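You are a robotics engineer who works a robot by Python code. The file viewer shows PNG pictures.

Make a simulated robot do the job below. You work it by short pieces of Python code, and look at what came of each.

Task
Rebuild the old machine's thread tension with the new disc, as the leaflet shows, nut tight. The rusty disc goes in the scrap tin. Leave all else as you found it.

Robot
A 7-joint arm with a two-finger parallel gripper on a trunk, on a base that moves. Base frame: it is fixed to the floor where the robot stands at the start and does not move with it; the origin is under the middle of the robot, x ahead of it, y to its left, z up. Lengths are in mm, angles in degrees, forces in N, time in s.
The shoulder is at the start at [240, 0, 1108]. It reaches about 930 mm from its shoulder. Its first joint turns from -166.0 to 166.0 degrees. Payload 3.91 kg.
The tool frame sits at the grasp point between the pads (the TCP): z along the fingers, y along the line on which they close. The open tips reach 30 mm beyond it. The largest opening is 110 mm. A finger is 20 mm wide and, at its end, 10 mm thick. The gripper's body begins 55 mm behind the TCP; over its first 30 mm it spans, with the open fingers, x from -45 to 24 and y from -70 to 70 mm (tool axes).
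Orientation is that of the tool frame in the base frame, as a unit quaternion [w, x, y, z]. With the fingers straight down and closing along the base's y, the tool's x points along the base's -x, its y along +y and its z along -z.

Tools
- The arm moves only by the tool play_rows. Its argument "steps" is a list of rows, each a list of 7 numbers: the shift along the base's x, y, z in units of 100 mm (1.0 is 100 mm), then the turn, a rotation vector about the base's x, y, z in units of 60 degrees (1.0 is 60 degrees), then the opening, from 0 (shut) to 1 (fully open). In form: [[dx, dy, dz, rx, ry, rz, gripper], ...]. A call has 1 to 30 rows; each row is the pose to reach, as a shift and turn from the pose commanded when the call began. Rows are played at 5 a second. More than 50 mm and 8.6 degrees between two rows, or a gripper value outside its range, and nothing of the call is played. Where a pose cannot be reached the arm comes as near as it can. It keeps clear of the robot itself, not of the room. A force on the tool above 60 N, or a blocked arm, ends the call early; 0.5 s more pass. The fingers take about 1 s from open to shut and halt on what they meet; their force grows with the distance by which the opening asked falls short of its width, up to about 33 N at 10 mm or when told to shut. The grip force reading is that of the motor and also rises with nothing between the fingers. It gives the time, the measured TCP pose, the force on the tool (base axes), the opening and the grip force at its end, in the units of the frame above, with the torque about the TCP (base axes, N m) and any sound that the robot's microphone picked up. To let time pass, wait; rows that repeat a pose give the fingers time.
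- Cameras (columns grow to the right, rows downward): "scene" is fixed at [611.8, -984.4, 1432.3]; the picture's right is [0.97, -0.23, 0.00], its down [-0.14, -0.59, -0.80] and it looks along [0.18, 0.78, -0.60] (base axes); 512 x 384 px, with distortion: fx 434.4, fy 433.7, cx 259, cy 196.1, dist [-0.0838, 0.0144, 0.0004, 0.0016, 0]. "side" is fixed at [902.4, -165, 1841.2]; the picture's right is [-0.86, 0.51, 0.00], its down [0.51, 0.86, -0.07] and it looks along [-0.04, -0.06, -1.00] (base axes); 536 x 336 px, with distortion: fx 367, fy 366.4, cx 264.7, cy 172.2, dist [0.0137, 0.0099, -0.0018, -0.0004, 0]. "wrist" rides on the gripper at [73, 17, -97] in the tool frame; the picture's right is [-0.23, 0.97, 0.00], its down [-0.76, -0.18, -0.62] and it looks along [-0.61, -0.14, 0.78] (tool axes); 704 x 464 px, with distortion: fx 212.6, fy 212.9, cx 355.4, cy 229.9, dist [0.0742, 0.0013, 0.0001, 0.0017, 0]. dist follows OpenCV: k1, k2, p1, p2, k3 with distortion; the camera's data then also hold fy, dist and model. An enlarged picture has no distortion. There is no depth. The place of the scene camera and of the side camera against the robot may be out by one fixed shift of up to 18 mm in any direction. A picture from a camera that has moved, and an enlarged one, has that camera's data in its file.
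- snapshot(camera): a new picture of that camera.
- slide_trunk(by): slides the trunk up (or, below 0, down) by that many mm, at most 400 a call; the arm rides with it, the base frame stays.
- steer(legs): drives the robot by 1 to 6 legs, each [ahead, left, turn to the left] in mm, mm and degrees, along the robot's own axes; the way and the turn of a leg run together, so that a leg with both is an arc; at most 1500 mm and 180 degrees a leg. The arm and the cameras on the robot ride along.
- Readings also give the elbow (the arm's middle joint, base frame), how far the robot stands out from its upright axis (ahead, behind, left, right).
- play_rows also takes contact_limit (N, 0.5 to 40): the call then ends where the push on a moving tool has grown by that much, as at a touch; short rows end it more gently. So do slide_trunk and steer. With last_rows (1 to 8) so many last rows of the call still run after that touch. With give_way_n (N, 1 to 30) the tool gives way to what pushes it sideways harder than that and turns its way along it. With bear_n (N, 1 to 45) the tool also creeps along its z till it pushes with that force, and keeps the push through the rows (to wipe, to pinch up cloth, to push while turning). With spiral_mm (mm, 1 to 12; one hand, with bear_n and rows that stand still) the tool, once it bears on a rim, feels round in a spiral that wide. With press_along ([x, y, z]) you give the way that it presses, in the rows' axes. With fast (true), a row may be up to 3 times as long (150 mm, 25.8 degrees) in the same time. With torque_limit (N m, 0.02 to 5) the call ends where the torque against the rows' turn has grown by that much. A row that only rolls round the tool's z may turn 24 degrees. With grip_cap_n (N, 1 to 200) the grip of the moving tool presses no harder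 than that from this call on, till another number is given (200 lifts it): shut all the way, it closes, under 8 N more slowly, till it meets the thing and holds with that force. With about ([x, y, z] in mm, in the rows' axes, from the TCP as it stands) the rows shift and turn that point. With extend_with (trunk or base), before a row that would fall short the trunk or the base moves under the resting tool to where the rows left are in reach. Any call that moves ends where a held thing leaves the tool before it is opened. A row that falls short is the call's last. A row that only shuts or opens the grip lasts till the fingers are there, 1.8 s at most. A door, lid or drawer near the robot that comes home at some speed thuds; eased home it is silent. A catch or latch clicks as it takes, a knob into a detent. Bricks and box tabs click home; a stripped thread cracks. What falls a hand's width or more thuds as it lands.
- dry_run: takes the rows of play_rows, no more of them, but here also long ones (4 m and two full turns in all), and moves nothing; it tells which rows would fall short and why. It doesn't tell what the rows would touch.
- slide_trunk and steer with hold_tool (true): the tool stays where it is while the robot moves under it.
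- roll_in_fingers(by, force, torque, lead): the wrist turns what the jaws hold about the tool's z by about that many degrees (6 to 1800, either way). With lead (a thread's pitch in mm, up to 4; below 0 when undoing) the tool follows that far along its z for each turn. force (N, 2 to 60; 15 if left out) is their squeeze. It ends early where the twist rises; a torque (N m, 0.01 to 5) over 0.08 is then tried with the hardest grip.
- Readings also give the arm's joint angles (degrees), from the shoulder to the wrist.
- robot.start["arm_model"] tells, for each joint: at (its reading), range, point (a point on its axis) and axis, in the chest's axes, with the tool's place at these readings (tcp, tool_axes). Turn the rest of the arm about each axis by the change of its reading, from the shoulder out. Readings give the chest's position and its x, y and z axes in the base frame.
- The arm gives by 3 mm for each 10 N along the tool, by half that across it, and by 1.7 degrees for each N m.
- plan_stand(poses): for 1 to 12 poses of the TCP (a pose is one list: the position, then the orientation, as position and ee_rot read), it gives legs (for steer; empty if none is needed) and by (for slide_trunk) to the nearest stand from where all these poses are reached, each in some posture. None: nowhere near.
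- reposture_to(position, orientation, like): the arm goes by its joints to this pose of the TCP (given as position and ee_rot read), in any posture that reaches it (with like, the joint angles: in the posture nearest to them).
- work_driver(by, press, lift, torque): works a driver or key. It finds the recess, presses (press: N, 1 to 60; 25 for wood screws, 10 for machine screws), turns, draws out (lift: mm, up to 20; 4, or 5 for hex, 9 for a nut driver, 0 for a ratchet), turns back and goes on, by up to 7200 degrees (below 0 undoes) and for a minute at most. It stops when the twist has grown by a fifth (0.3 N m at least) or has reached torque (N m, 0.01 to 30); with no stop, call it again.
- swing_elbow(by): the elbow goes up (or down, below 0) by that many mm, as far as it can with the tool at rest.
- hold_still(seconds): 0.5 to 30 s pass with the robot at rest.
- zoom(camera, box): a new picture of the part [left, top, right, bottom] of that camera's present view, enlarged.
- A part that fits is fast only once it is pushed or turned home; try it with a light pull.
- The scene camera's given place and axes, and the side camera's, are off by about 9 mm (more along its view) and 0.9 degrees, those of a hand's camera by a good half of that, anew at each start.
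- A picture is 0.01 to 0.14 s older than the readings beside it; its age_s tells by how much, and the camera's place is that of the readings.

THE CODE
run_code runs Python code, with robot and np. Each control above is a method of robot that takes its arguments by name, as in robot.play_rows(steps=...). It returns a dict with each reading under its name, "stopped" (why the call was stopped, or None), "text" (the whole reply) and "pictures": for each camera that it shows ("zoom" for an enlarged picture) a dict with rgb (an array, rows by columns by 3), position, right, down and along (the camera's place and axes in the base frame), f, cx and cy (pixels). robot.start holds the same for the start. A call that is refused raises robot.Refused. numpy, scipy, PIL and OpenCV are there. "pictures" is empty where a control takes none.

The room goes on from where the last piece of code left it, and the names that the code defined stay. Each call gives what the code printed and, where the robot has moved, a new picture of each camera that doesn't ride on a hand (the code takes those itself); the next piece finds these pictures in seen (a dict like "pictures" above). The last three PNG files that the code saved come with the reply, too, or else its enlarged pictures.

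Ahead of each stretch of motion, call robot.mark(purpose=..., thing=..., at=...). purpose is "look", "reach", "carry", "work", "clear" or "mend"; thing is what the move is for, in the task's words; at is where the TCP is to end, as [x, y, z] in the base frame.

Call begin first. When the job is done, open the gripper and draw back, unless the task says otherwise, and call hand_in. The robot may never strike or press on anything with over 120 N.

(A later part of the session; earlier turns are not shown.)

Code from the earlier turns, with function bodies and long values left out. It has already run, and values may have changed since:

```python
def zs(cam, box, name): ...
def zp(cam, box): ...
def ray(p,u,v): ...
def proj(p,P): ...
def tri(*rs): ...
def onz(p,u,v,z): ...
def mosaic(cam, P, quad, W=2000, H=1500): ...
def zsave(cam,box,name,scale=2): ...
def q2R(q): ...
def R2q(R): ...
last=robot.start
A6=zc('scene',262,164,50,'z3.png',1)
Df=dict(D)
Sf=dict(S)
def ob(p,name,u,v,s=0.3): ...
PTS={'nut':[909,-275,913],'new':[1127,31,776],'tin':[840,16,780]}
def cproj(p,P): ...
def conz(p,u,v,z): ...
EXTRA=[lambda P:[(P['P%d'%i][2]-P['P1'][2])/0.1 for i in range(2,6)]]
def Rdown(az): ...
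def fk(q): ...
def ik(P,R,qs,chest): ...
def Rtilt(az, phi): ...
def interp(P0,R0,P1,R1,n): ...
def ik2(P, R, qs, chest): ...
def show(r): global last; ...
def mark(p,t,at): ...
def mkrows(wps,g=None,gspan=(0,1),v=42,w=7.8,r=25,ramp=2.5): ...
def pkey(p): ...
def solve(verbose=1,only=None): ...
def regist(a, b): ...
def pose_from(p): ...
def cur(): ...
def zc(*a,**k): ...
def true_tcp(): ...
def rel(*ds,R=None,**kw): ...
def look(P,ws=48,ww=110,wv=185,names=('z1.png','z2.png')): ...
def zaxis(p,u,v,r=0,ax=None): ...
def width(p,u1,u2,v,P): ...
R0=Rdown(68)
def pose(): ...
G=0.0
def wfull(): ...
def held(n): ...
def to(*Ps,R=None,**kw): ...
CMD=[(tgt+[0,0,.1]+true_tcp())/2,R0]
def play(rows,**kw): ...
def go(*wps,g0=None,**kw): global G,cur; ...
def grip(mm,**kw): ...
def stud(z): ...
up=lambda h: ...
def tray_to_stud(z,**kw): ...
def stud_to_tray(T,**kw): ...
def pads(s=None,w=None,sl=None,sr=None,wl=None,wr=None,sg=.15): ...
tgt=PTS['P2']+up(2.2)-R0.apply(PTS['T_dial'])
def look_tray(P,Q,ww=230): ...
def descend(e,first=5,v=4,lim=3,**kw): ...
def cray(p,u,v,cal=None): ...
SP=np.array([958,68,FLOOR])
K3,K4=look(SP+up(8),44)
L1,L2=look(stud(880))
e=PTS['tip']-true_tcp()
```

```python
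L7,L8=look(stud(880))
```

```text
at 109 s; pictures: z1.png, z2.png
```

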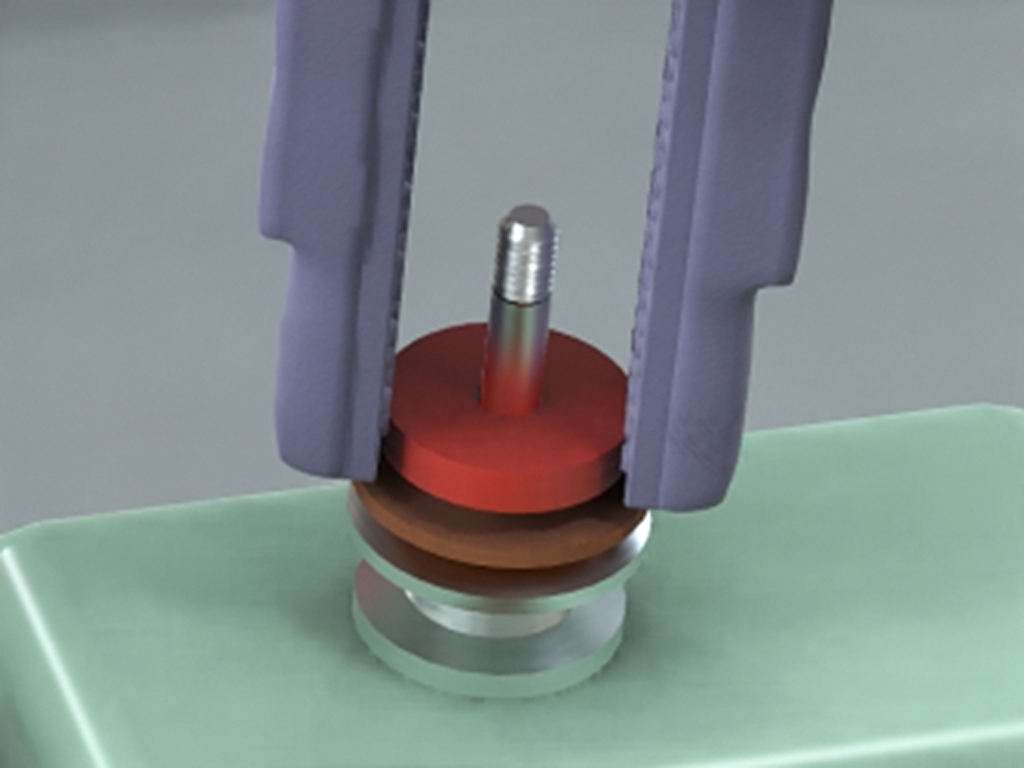

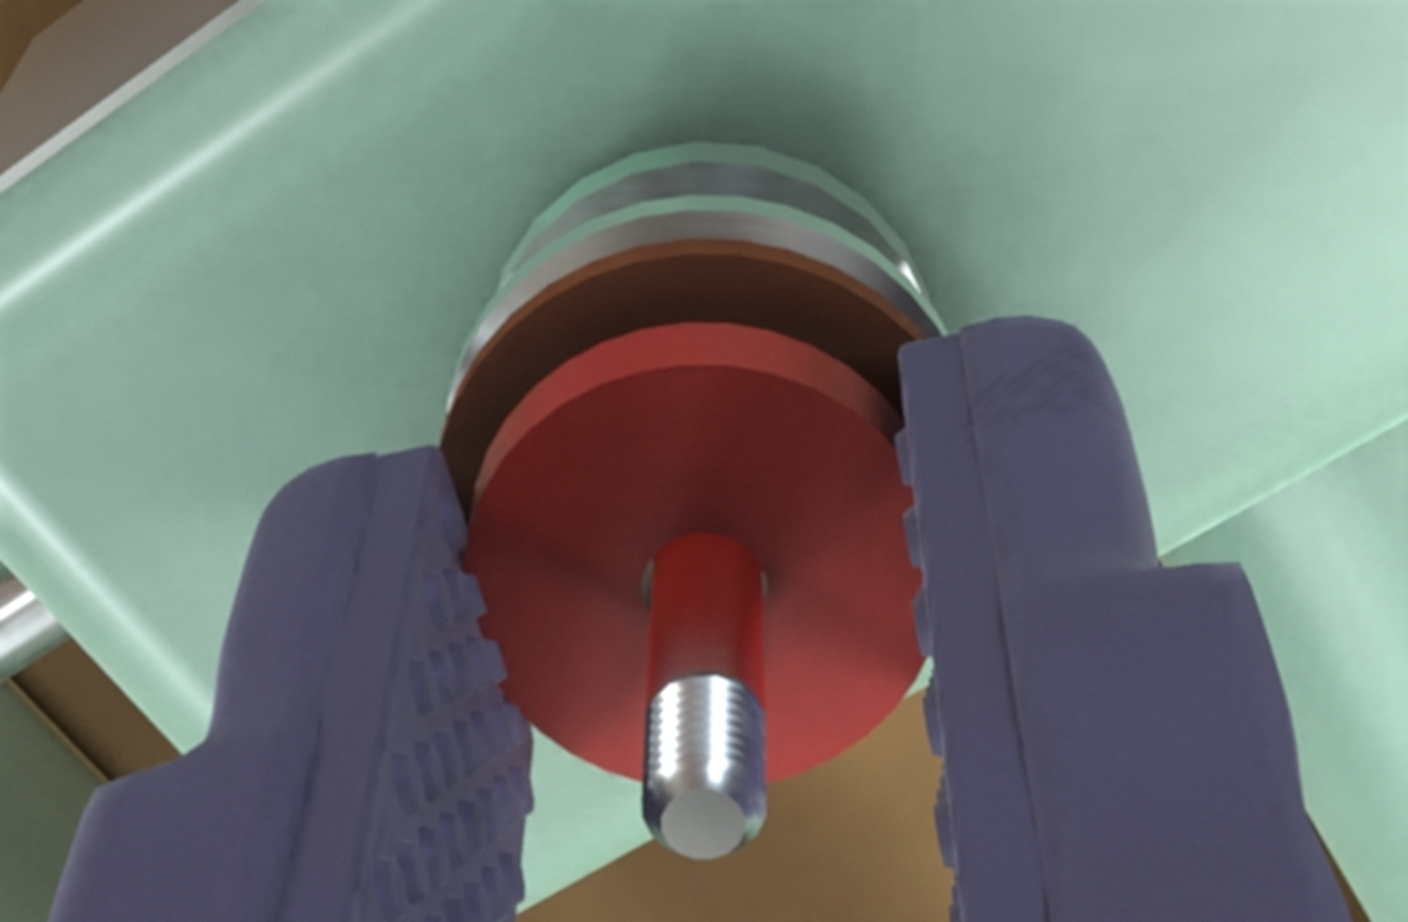

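```python
pads(L7,L8,(377,481),(626,506),(438,444),(898,344));ob(L8,'tip',704,824,.1)
def slow_then(zs,fn):
    """slow straight lift by the heights zs, then the rows of fn() from there"""
    rows=[[0,0,z/100,0,0,0,G] for z in zs]
    CMD[0]=CMD[0]+up(zs[-1])
    try: r2=fn()
    finally: CMD[0]=CMD[0]-up(zs[-1])
    return rows+[[r[0],r[1],r[2]+zs[-1]/100]+r[3:] for r in r2]
tgt=PTS['P3']+[-.4,-.6,30.7]
mark('carry','red washer',tgt)
play(slow_then([2,7,14,22,30],lambda:stud_to_tray(tgt+up(12))))
L4,L5=look_tray(PTS['P3']+up(10),(PTS['P3']+PTS['P4'])/2,170)
L6=zc('scene',*cproj(Sf,stud(878))[0],44,'z3.png')
```

```text
t 113.7 pos [1060.3, 122.5, 796.1] az 68.0 zaxis [-0.0028, 0.0005, -1.0] F [0.1, -0.3, 0.3] T [0.05, 0.01, -0.02] gw 23.6 gf 9.1 stopped None
   q [-56.5, 93.3, 108.9, 91.3, 86.9, 71.2, -101.7] elbow [752.0, 280.8, 1118.6] chest [430.5, 0.6, 1107.3]
    {"joints allow a turn about the tool's z of": [270.0, -70.0]}
cmd [1060.27  121.44  797.28] pose [1060.03  121.64  796.39] zaxis [-0.0031, 0.0008, -1.0]
at 114 s; pictures: scene, side, z1.png, z2.png, z3.png
```

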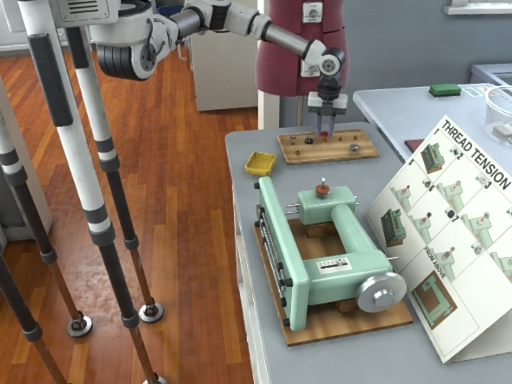

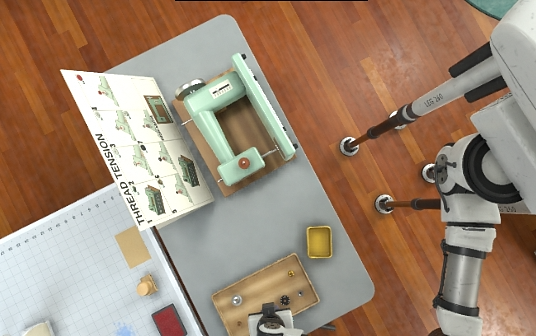

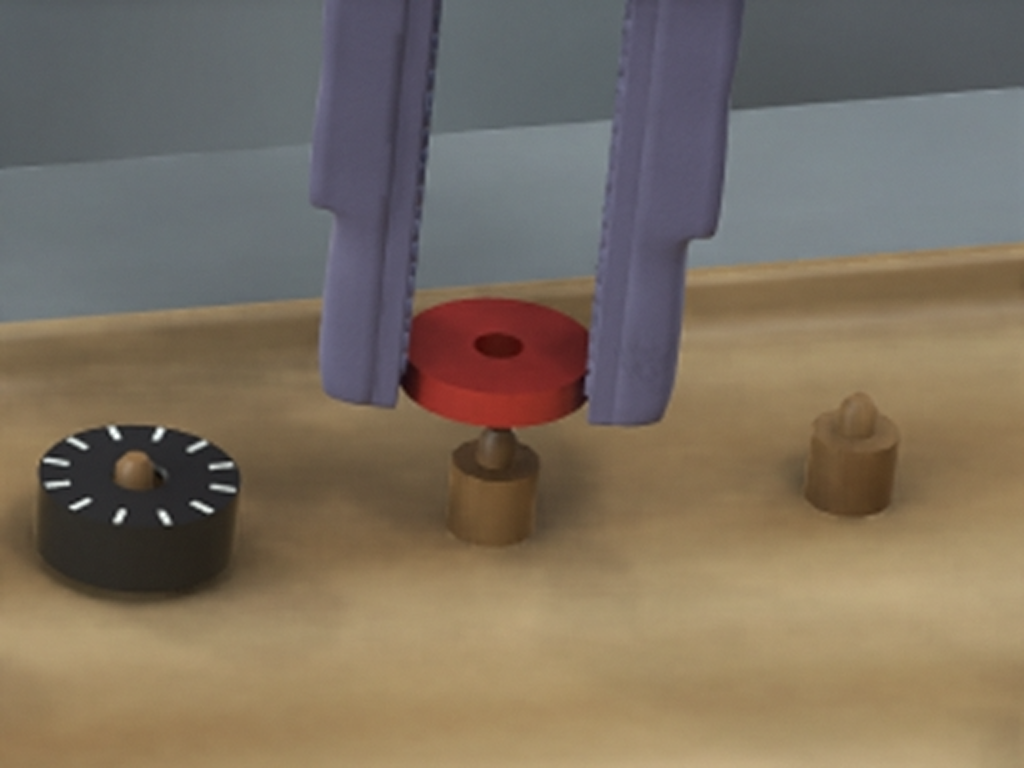

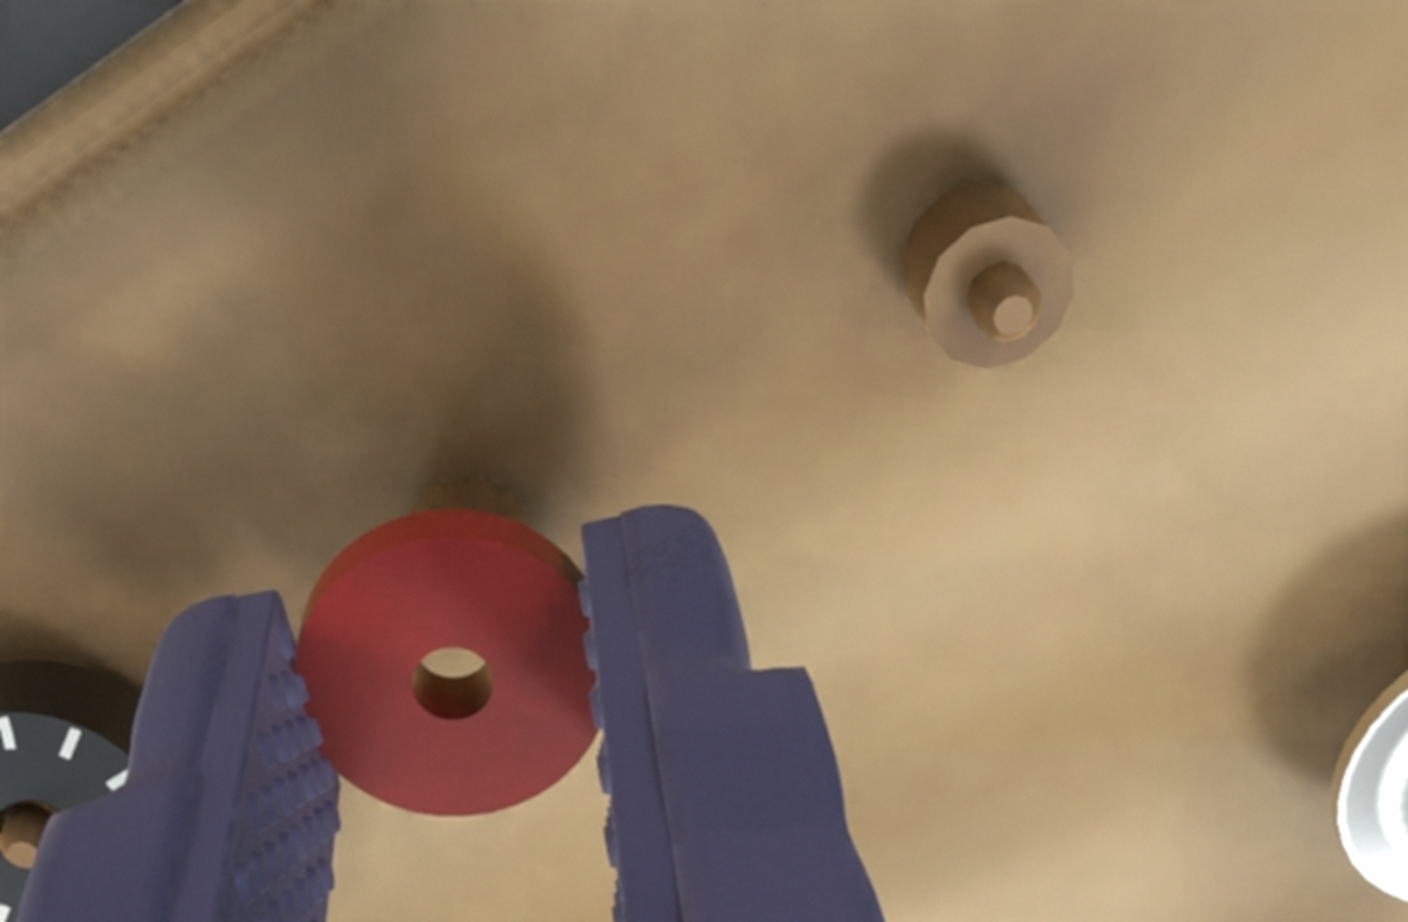

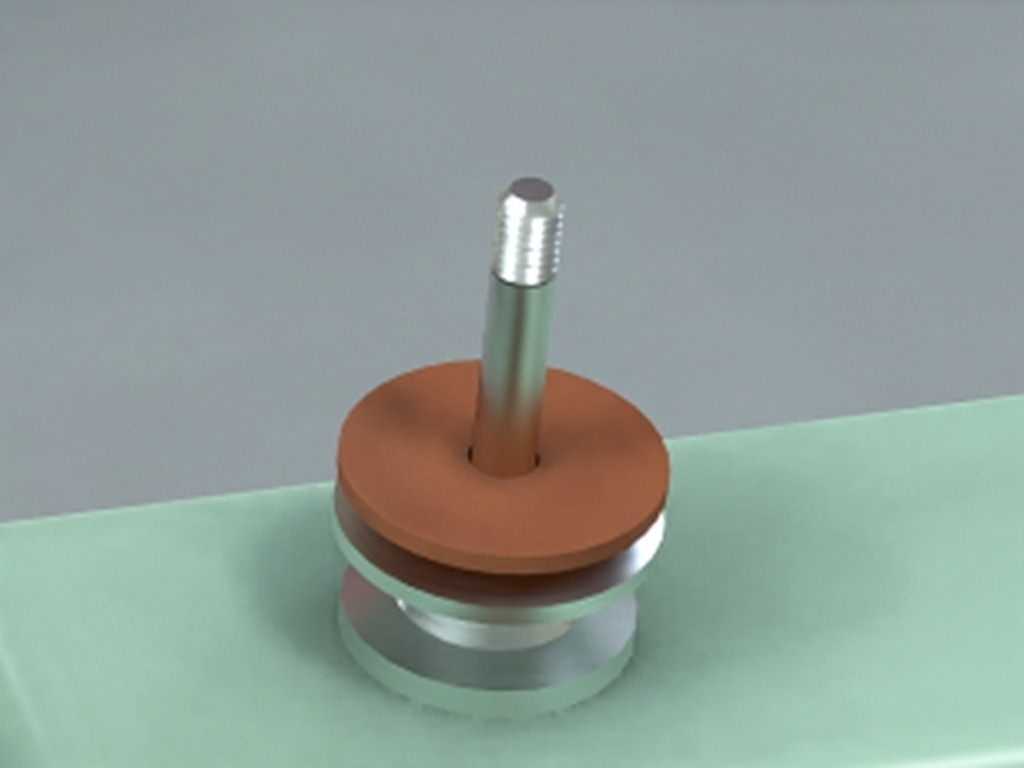

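```python
PTS['T_was']=np.array([0,0,25.])
pads(L4,None,(394,408),(589,423),sg=.2);ob(L4,'T_was',498.5,345.5,.2);ob(L4,'P3',496,458,.2);ob(L4,'P4',856,429,.2)
ob(L5,'P4',999,291.5,.15);ob(L5,'T_was',452.5,683,.12)
solve(only=['P3','T_was'])
print(PTS['P3']+up(5.2)-held('T_was'))
M1=zc('wrist',*cproj(wfull(),PTS['new'])[0],90,'z1.png')
M2=zc('side',*cproj(Df,stud(870))[0],30,'z2.png')
M3=zc('side',*cproj(Df,PTS['new'])[0],30,'z3.png')
```

```text
4 wrist ('pad', -1, 1) [-0.03 -0.29]
cost 52.7
P3 [1060.77  122.03  754.5 ] [0.22 0.24 0.38]
T_was [ 0.6  -0.03 25.19] [0.16 0.11 0.37]
[1060.03  121.64  796.39   23.6 ] [-0.41  0.23  0.46 -0.    0.   -0.    0.37]
[  1.03  -0.43 -11.96]
at 114 s; pictures: z1.png, z2.png, z3.png
```

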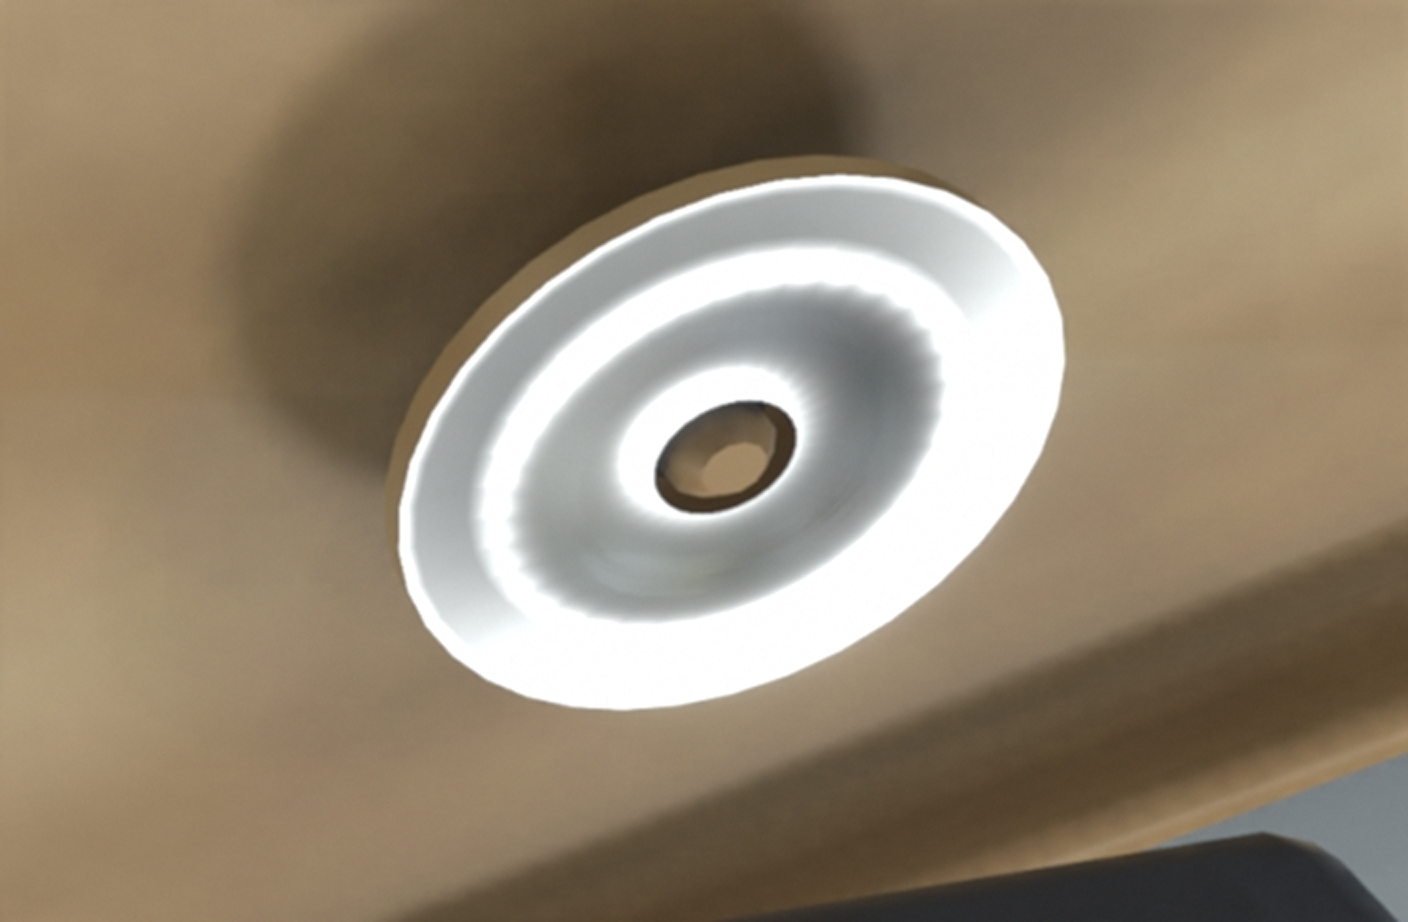

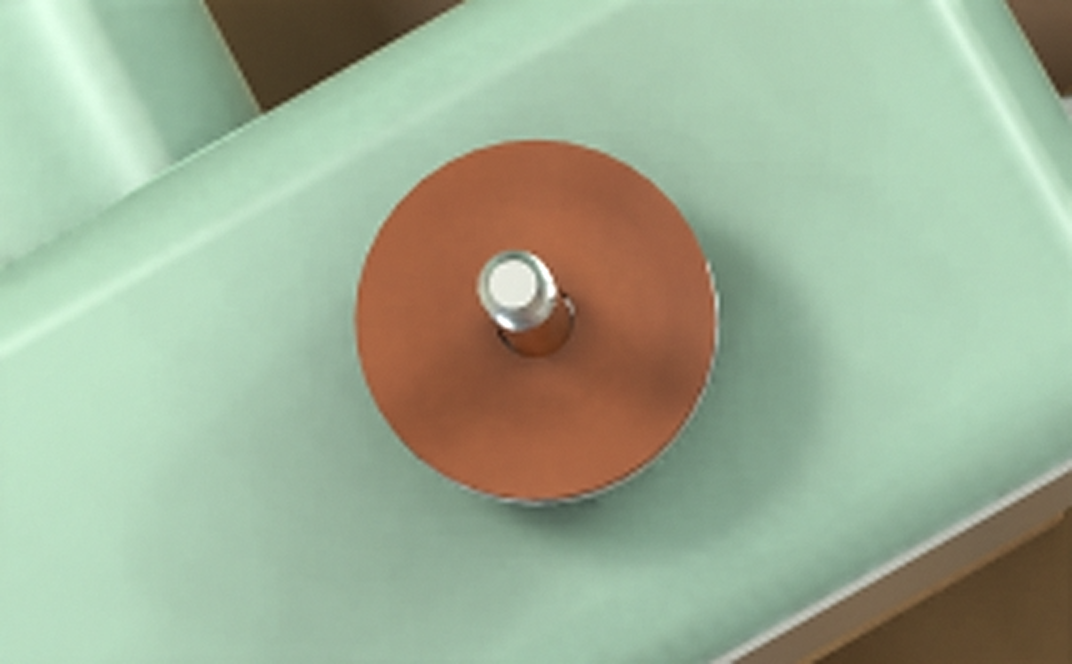

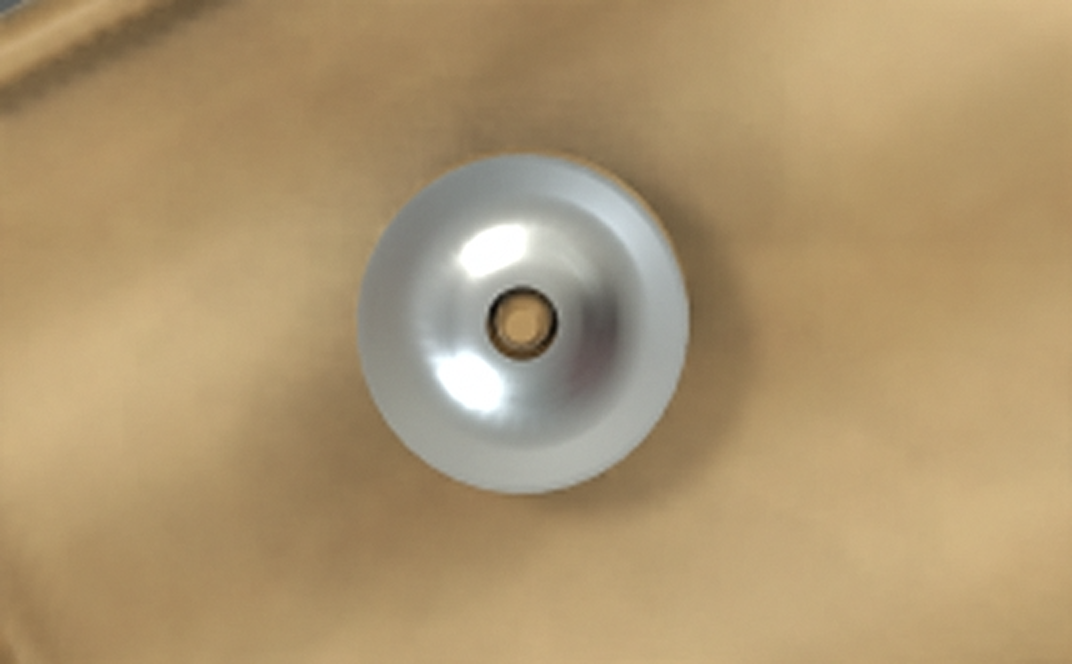

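```python
e=np.array([0.8,-0.4,-11.9])
mark('carry','red washer',CMD[0]+e)
c0=CMD[0].copy()
descend(e,first=3,v=3,lim=2.5)
N1,N2=look(PTS['P3']+up(10),44)
```

```text
t 115.5 pos [1060.4, 120.8, 787.5] az 68.0 zaxis [-0.0028, 0.0005, -1.0] F [0.0, -0.7, 0.3] T [0.01, -0.01, 0.0] gw 23.6 gf 9.2 stopped stopped in row 6: the force on the tool changed by as much as was asked; the commanded pose now lies on the row's line, as far along as the tool got
   q [-56.1, 92.5, 109.6, 90.7, 87.5, 70.5, -101.8] elbow [759.5, 281.7, 1115.3] chest [430.4, 0.6, 1107.3]
    {"joints allow a turn about the tool's z of": [270.0, -70.0], 'stopped in row 6': "the force on the tool changed by as much as was asked; the commanded pose now lies on the row's line, as far along as the tool got"}
cmd [1060.54  120.84  787.4 ] pose [1060.54  120.84  787.4 ] zaxis [-0.0018, -0.0003, -1.0]
at 115 s; pictures: scene, side, z1.png, z2.png
```

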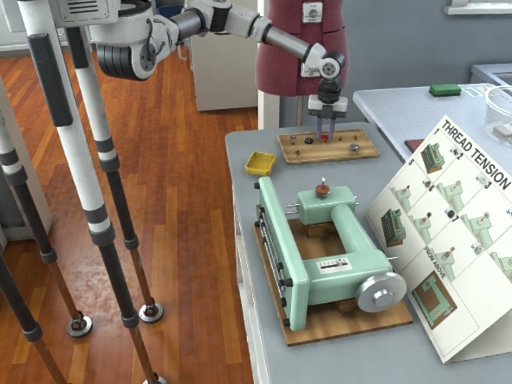

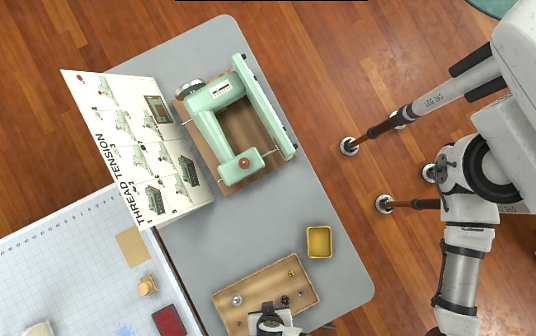

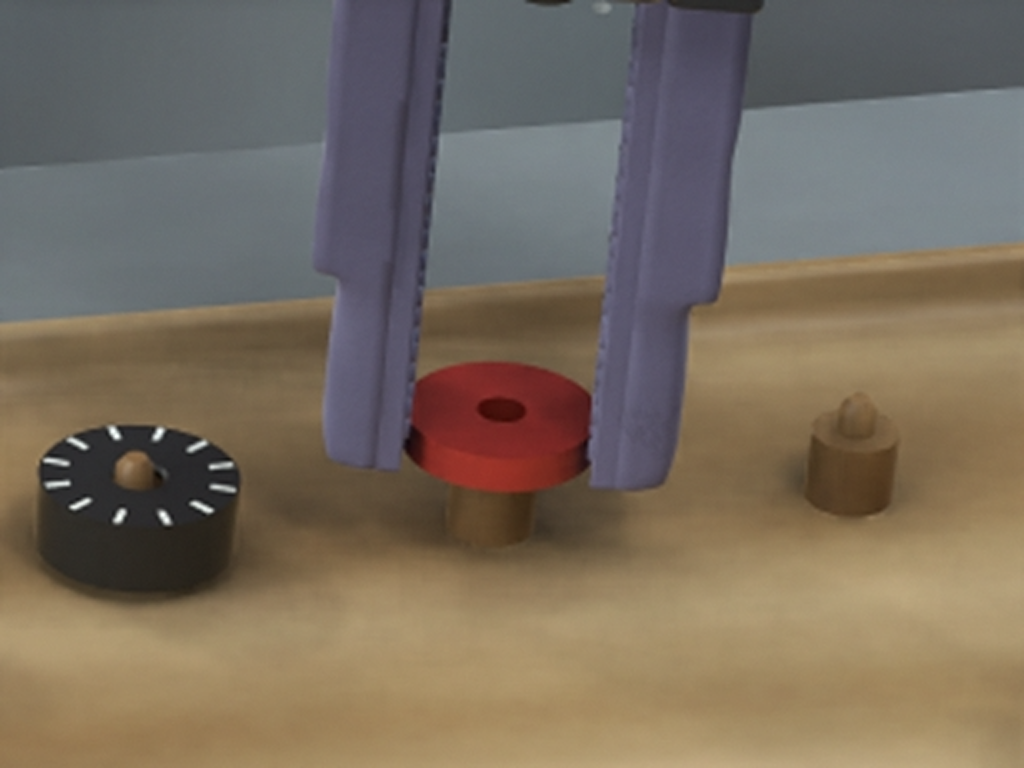

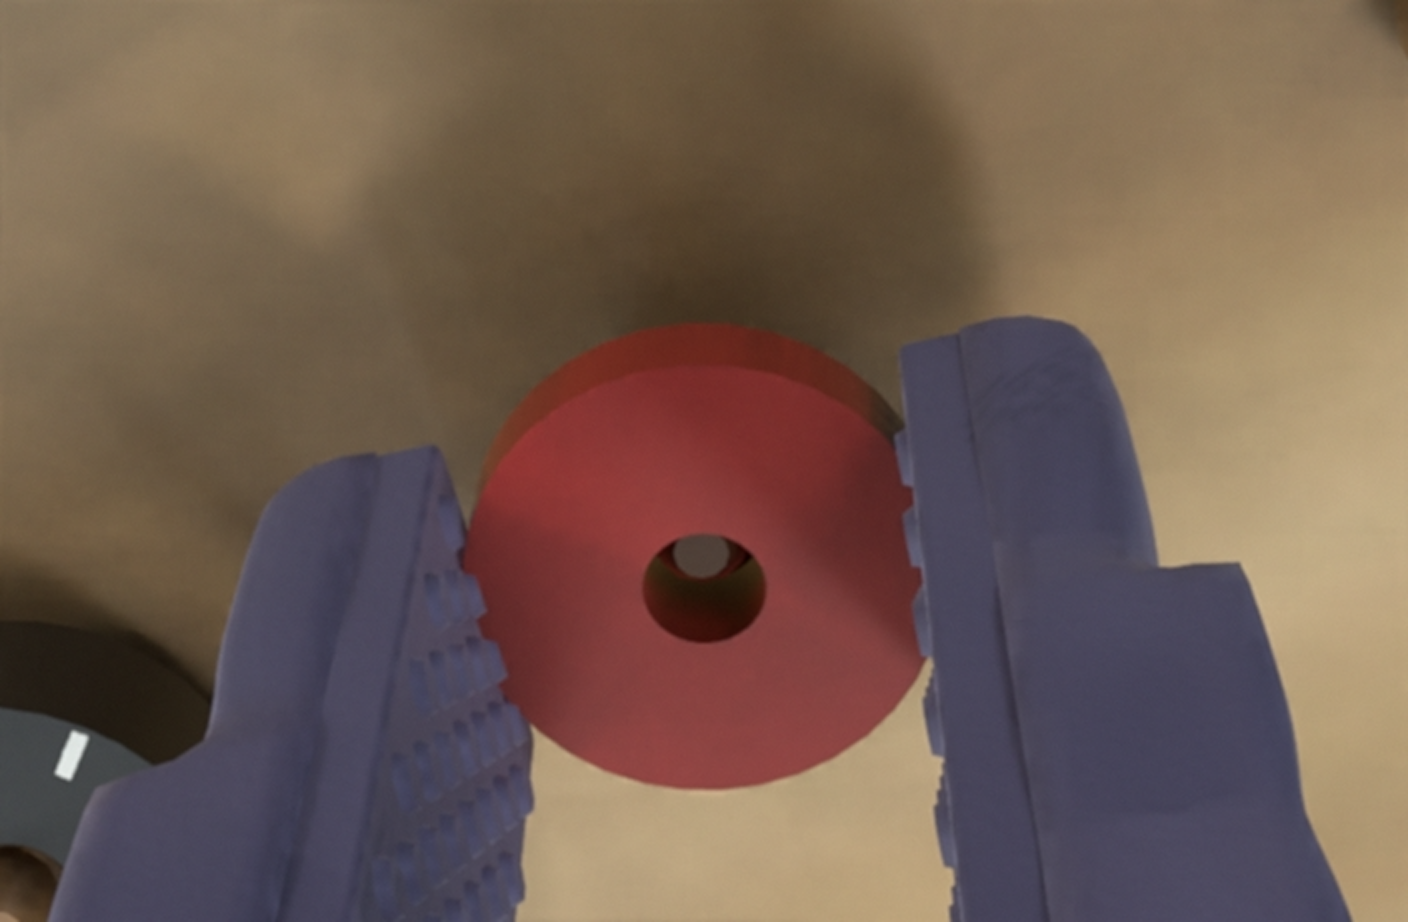

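```python
PTS['pin3']=PTS['P3']+up(5)
EXTRA.append(lambda P:(P['pin3']-P['P3']-[0,0,4.95])/[.05,.05,.15])
pads(N1,None,(398,471),(591,487),sg=.2);ob(N1,'T_was',501.5,409,.2);ob(N2,'T_was',704,588,.1);ob(N2,'pin3',701,553,.1)
solve(only=['P3','T_was']);print(true_tcp())
CMD[0]=true_tcp();WAS_CMD=CMD[0].copy()
mark('clear','red washer',CMD[0])
grip(39)
mark('reach','rusty disc',stud(896.2))
play(tray_to_stud(896.3))
O1,O2=look(stud(878))
O3=zc('side',*cproj(Df,PTS['P3'])[0],88,'z3.png',1)
```

```text
4 wrist ('pad', -1, 1) [-0.03 -0.29]
cost 53.0
P3 [1060.78  122.    754.47] [0.21 0.22 0.37]
T_was [ 0.57 -0.01 25.18] [0.11 0.07 0.34]
[1060.54  120.84  787.4    23.6 ] [-0.04  0.13  0.16  0.    0.   -0.    0.24]
[1060.51  120.97  787.56]
t 116.0 pos [1060.4, 120.8, 787.4] az 68.0 zaxis [-0.0028, 0.0005, -1.0] F [-0.5, -0.2, -0.3] T [-0.02, -0.01, -0.01] gw 38.5 gf 0.1 stopped None
   q [-56.1, 92.5, 109.6, 90.7, 87.5, 70.5, -101.8] elbow [759.5, 281.7, 1115.3] chest [430.4, 0.6, 1107.3]
    {'mean force': [-0.33, 0.02, -0.05], "joints allow a turn about the tool's z of": [270.0, -70.0]}
cmd [1060.51  120.97  787.56] pose [1060.44  120.85  787.3 ] zaxis [-0.0018, -0.0003, -1.0]
t 119.8 pos [910.8, -267.3, 896.0] az 68.0 zaxis [-0.0039, 0.0022, -1.0] F [0.0, -0.4, 0.3] T [0.02, 0.01, 0.02] gw 38.5 gf 0.0 stopped None
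   q [-19.0, 103.6, 100.6, 111.2, 80.6, 75.4, -157.7] elbow [875.3, 83.0, 1188.5] chest [430.4, 0.6, 1107.6]
    {"joints allow a turn about the tool's z of": [330.0, -20.0]}
cmd [ 910.44 -268.84  896.3 ] pose [ 911.03 -267.84  896.37] zaxis [-0.0035, 0.0013, -1.0]
at 120 s; pictures: scene, side, z1.png, z2.png, z3.png
```

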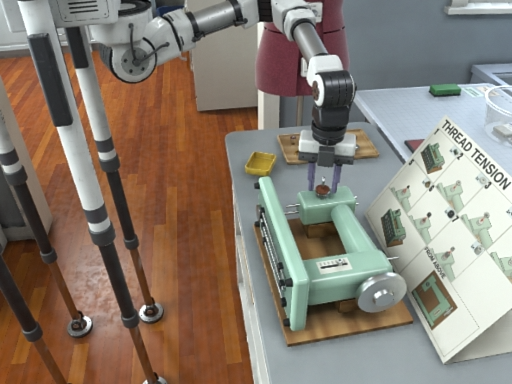

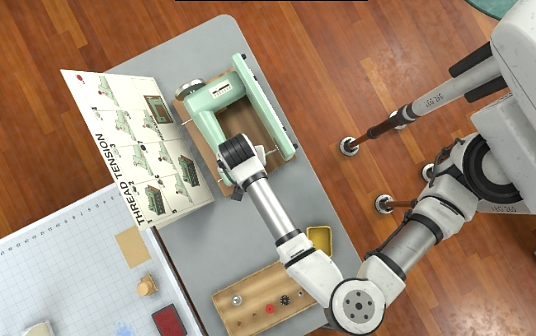

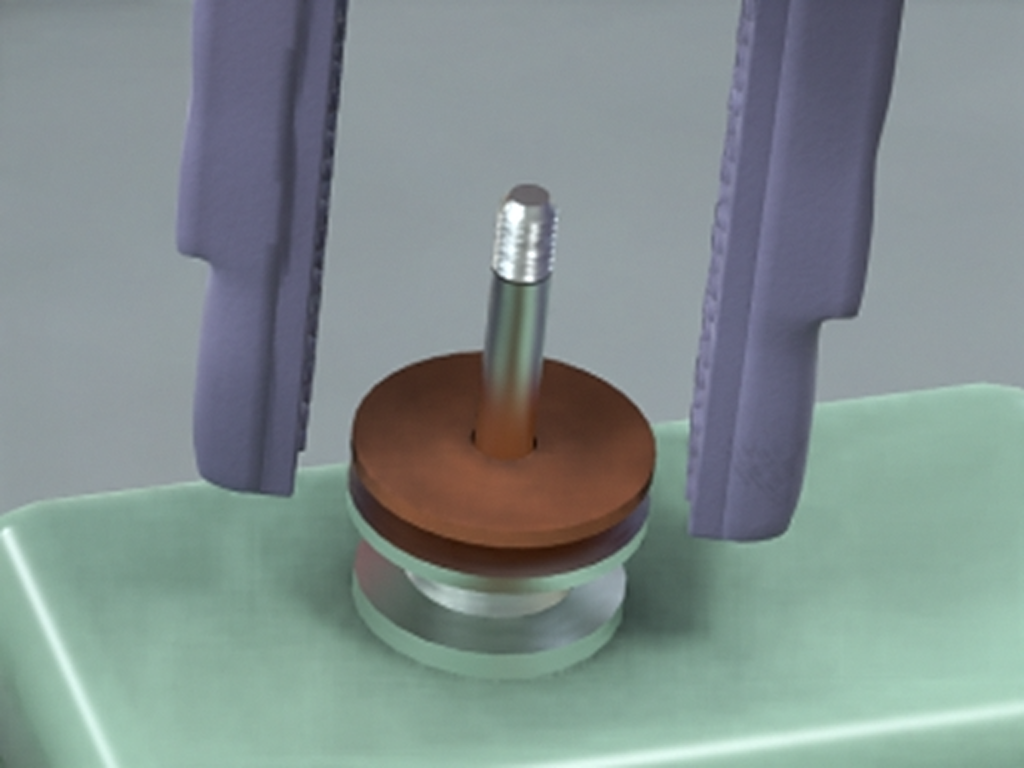

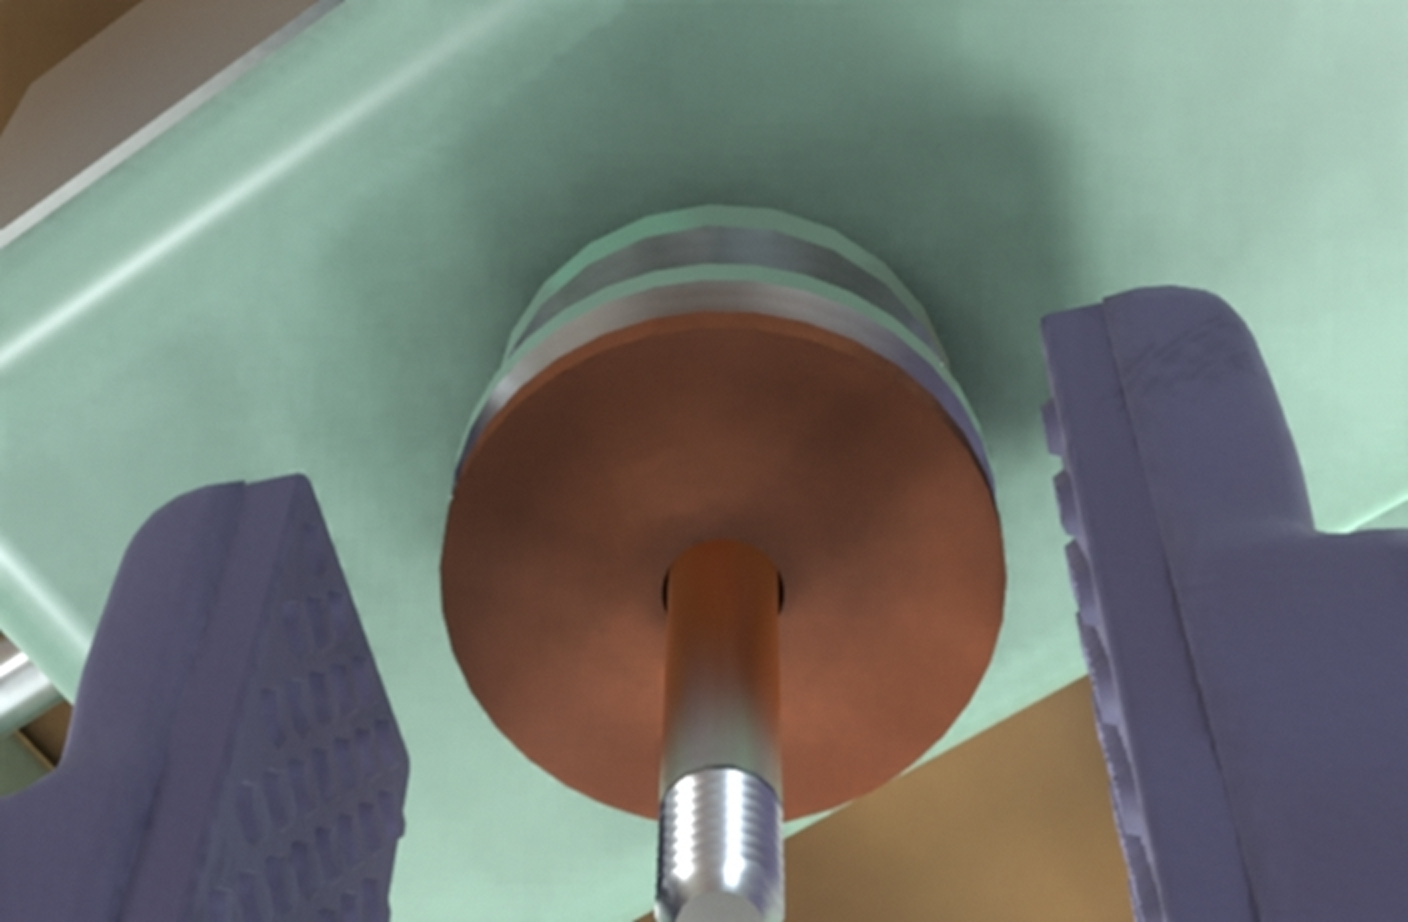

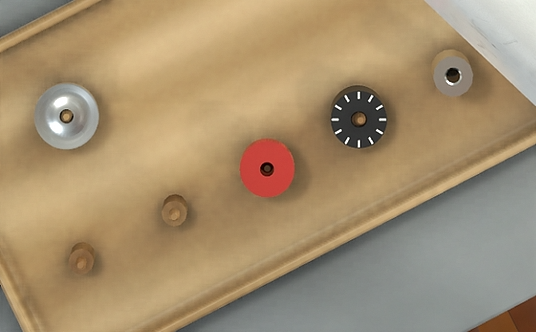

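```python
PTS['rust']=stud(870)
pads(O1,O2,(292,497),(691,536),(306,472),(1040,316));ob(O2,'rust',723.5,593,.15);ob(O1,'rust',504.5,442,.15);ob(L6,'rust',504,458.5,.15);ob(M2,'rust',536,320,.15)
ob(M3,'new',523,323,.15);ob(M1,'new',725.5,456.5,.15)
solve(only=['tip','rust','new','tin']);print(true_tcp(), R0.inv().apply(PTS['rust']-true_tcp()))
```

```text
4 wrist ('pad', -1, 1) [-0.02 -0.3 ]
cost 54.7
new [1131.3    52.09  758.44] [0.25 0.27 0.41]
tin [839.66  32.25 760.73] [1.45 2.32 3.05]
tip [ 910.45 -268.86  900.42] [0.14 0.16 0.34]
rust [ 910.58 -268.74  869.43] [0.17 0.21 0.37]
[ 911.03 -267.84  896.37   38.5 ] [-0.62  0.2   0.02  0.    0.    0.    0.17]
[ 910.41 -267.63  896.39] [-0.96  0.58 26.96]
at 120 s; pictures: none, as the robot has not moved
```

```python
mark('reach','rusty disc',stud(896.4))
play([[0.001,-0.009,0,0,0,0,35/110],[0.001,-0.009,0,0,0,0,0]],grip_cap_n=8)
assert 27<last['grip_width']<32
mark('carry','rusty disc',PTS['tin']+up(15))
play(go(CMD[0]+up(50),v=9,ramp=2))
O4,O5=look(stud(890),56)
O6=zc('scene',*cproj(Sf,stud(865))[0],30,'z3.png')
for nm,c in (('a',(186,72)),('b',(399,104)),('c',(322,268)),('d',(84,229))):print(conz(A6,*c,761))
```

```text
t 121.2 pos [910.5, -268.6, 896.3] az 68.0 zaxis [-0.0028, 0.0005, -1.0] F [-0.8, 0.2, -0.2] T [0.01, 0.02, 0.04] gw 28.8 gf 5.8 stopped None
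   q [-19.0, 103.6, 100.6, 111.0, 80.6, 75.4, -157.6] elbow [875.9, 80.9, 1188.7] chest [430.4, 0.6, 1107.6]
    {"joints allow a turn about the tool's z of": [330.0, -20.0]}
cmd [ 910.54 -269.74  896.3 ] pose [ 911.58 -268.41  896.4 ] zaxis [-0.0033, 0.0007, -1.0]
t 123.1 pos [911.4, -269.0, 946.7] az 68.0 zaxis [-0.0028, 0.0005, -1.0] F [0.3, 0.0, 0.3] T [0.03, 0.0, -0.03] gw 28.8 gf 5.5 stopped None
   q [-20.0, 107.3, 95.6, 110.5, 75.3, 79.0, -156.3] elbow [868.5, 85.2, 1210.4] chest [430.4, 0.6, 1107.6]
    {"joints allow a turn about the tool's z of": [330.0, -20.0]}
cmd [ 910.54 -269.74  946.3 ] pose [ 910.66 -269.28  947.62] zaxis [-0.0018, -0.0007, -1.0]
[833.59  83.55 761.  ]
[888.82  53.46 761.  ]
[848.65 -21.64 761.  ]
[789.89  10.93 761.  ]
at 123 s; pictures: scene, side, z1.png, z2.png, z3.png
```

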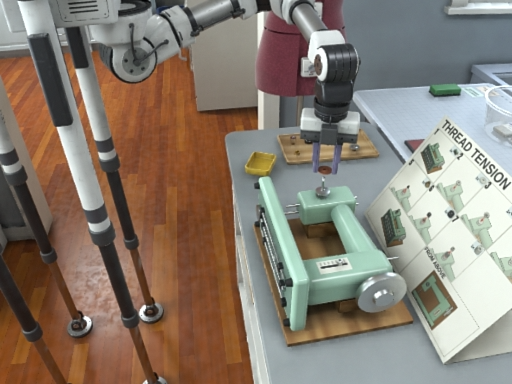

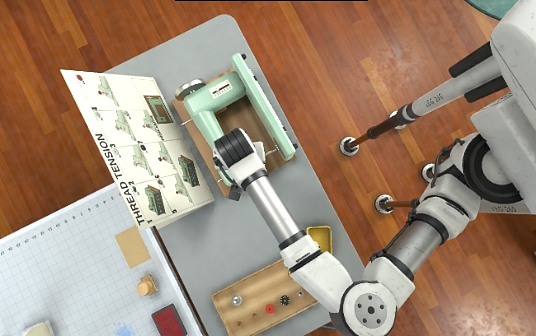

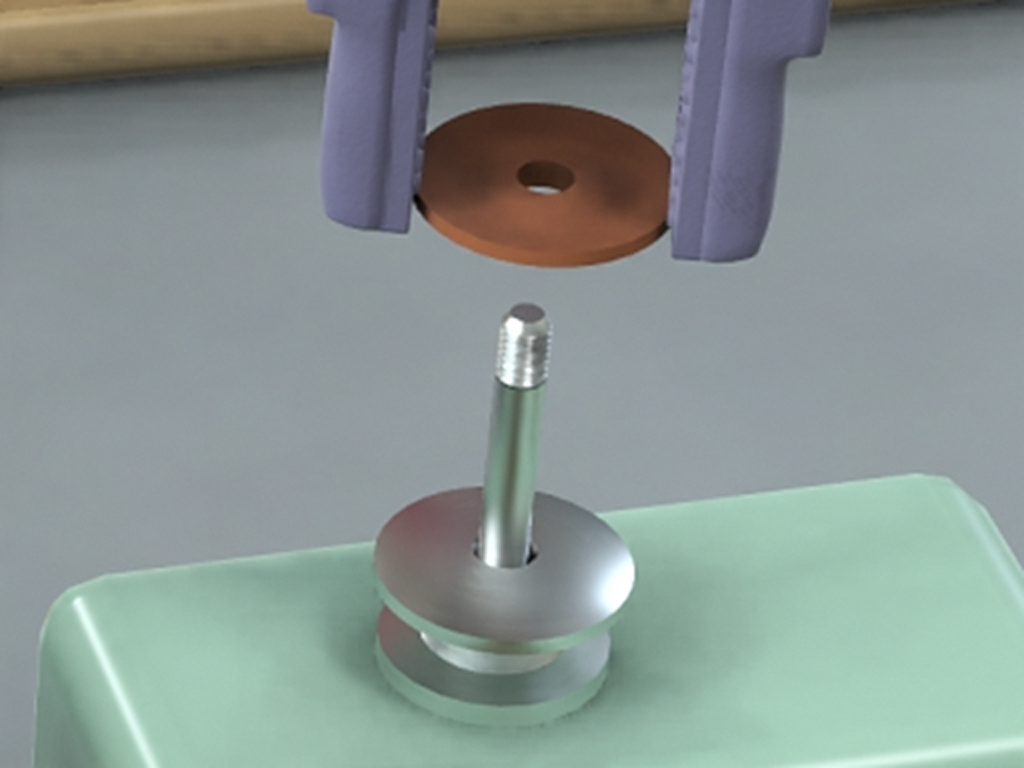

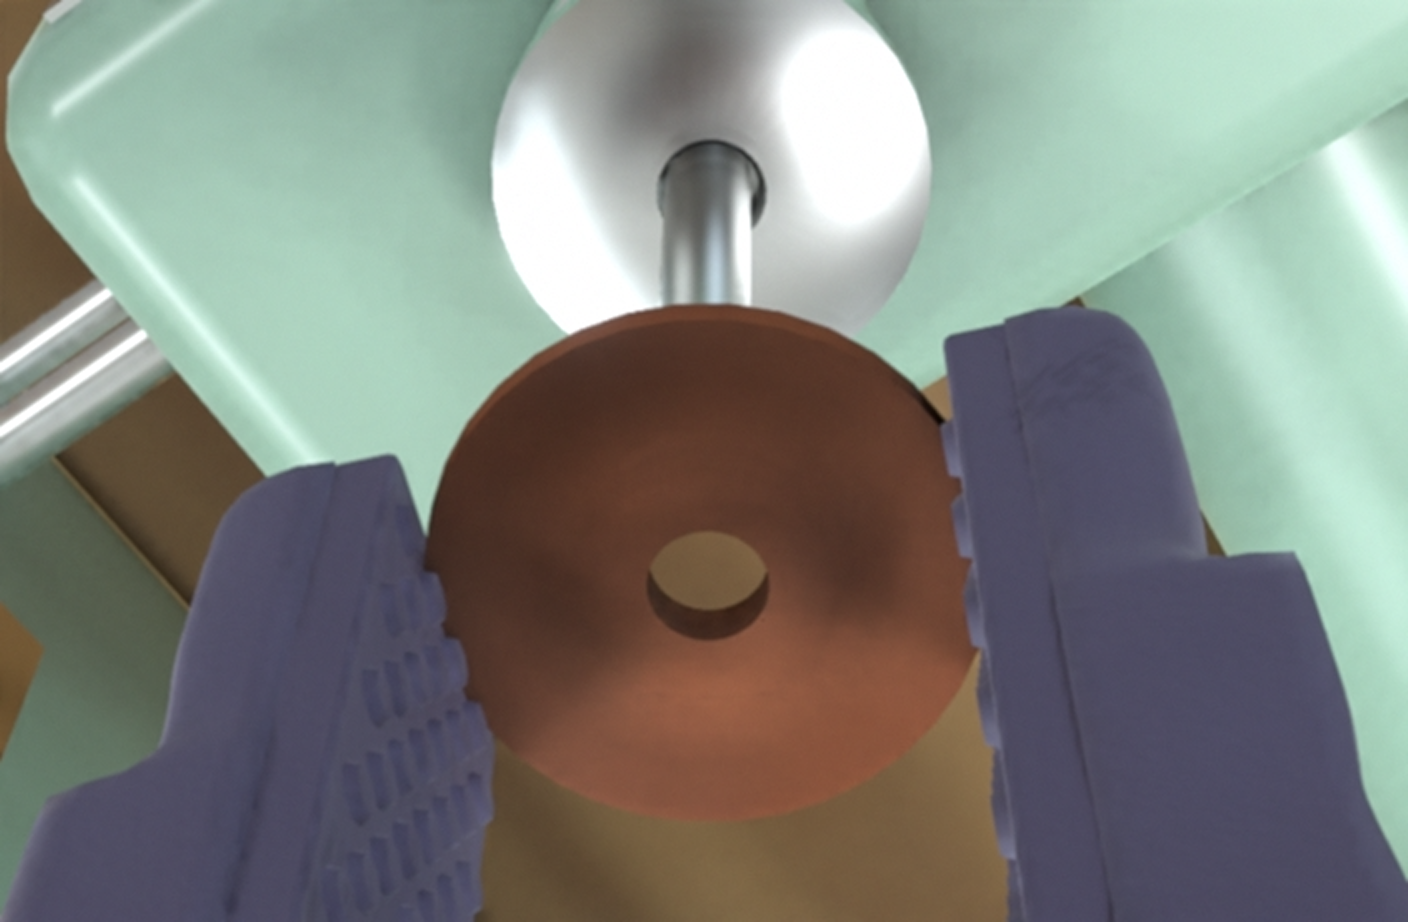

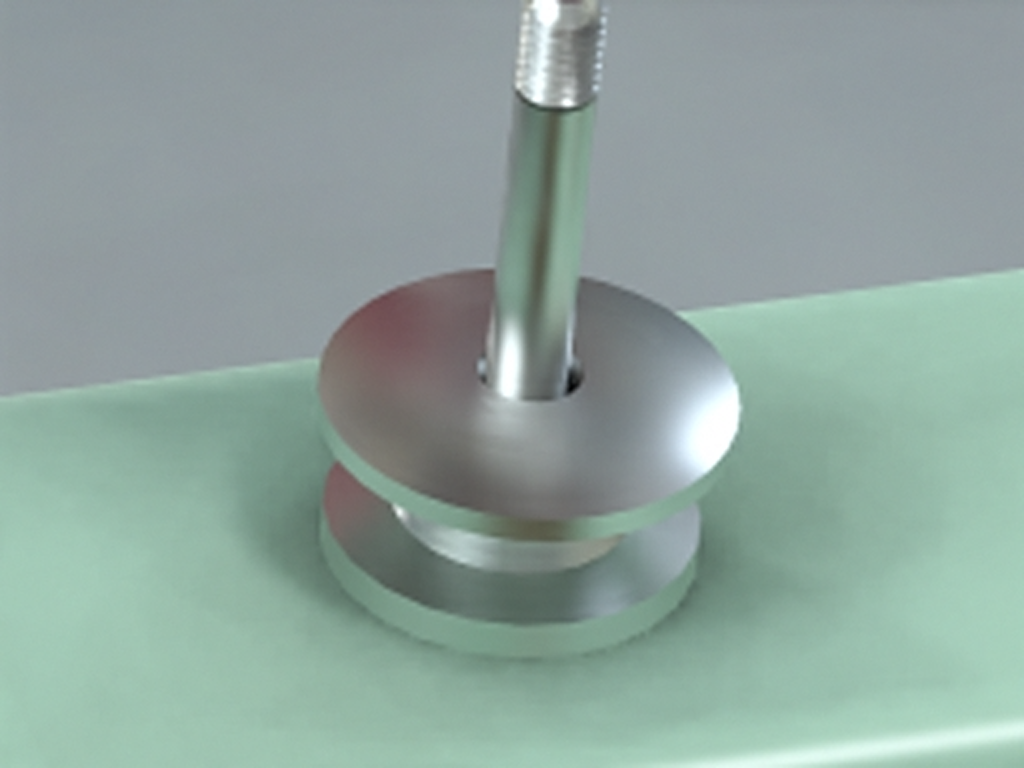

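```python
Rt=Rdown(60)
T=np.array([840,31.5,783.])
mark('carry','rusty disc',T-up(10))
rows=go(CMD[0]+up(35),(np.array([850,-70,960.]),Rt),(T+up(70),Rt),(T,Rt),r=[17,80,35])
print(robot.dry_run(steps=rows)['text'])
play(rows)
P1_,P2_=look(T-up(25),56,200)
```

```text
every row is in reach
t 126.3 pos [840.5, 32.0, 782.4] az 59.9 zaxis [-0.0027, 0.0007, -1.0] F [0.2, 0.4, 0.4] T [0.02, 0.02, 0.03] gw 28.8 gf 5.2 stopped None
   q [-70.4, 94.4, 114.7, 136.2, 105.2, 70.0, -127.5] elbow [679.8, 328.7, 1120.4] chest [430.5, 0.6, 1106.9]
    {"joints allow a turn about the tool's z of": [300.0, -50.0]}
cmd [840.   31.5 783. ] pose [840.6   32.23 782.78] zaxis [-0.0023, 0.0007, -1.0]
at 126 s; pictures: scene, side, z1.png, z2.png
```

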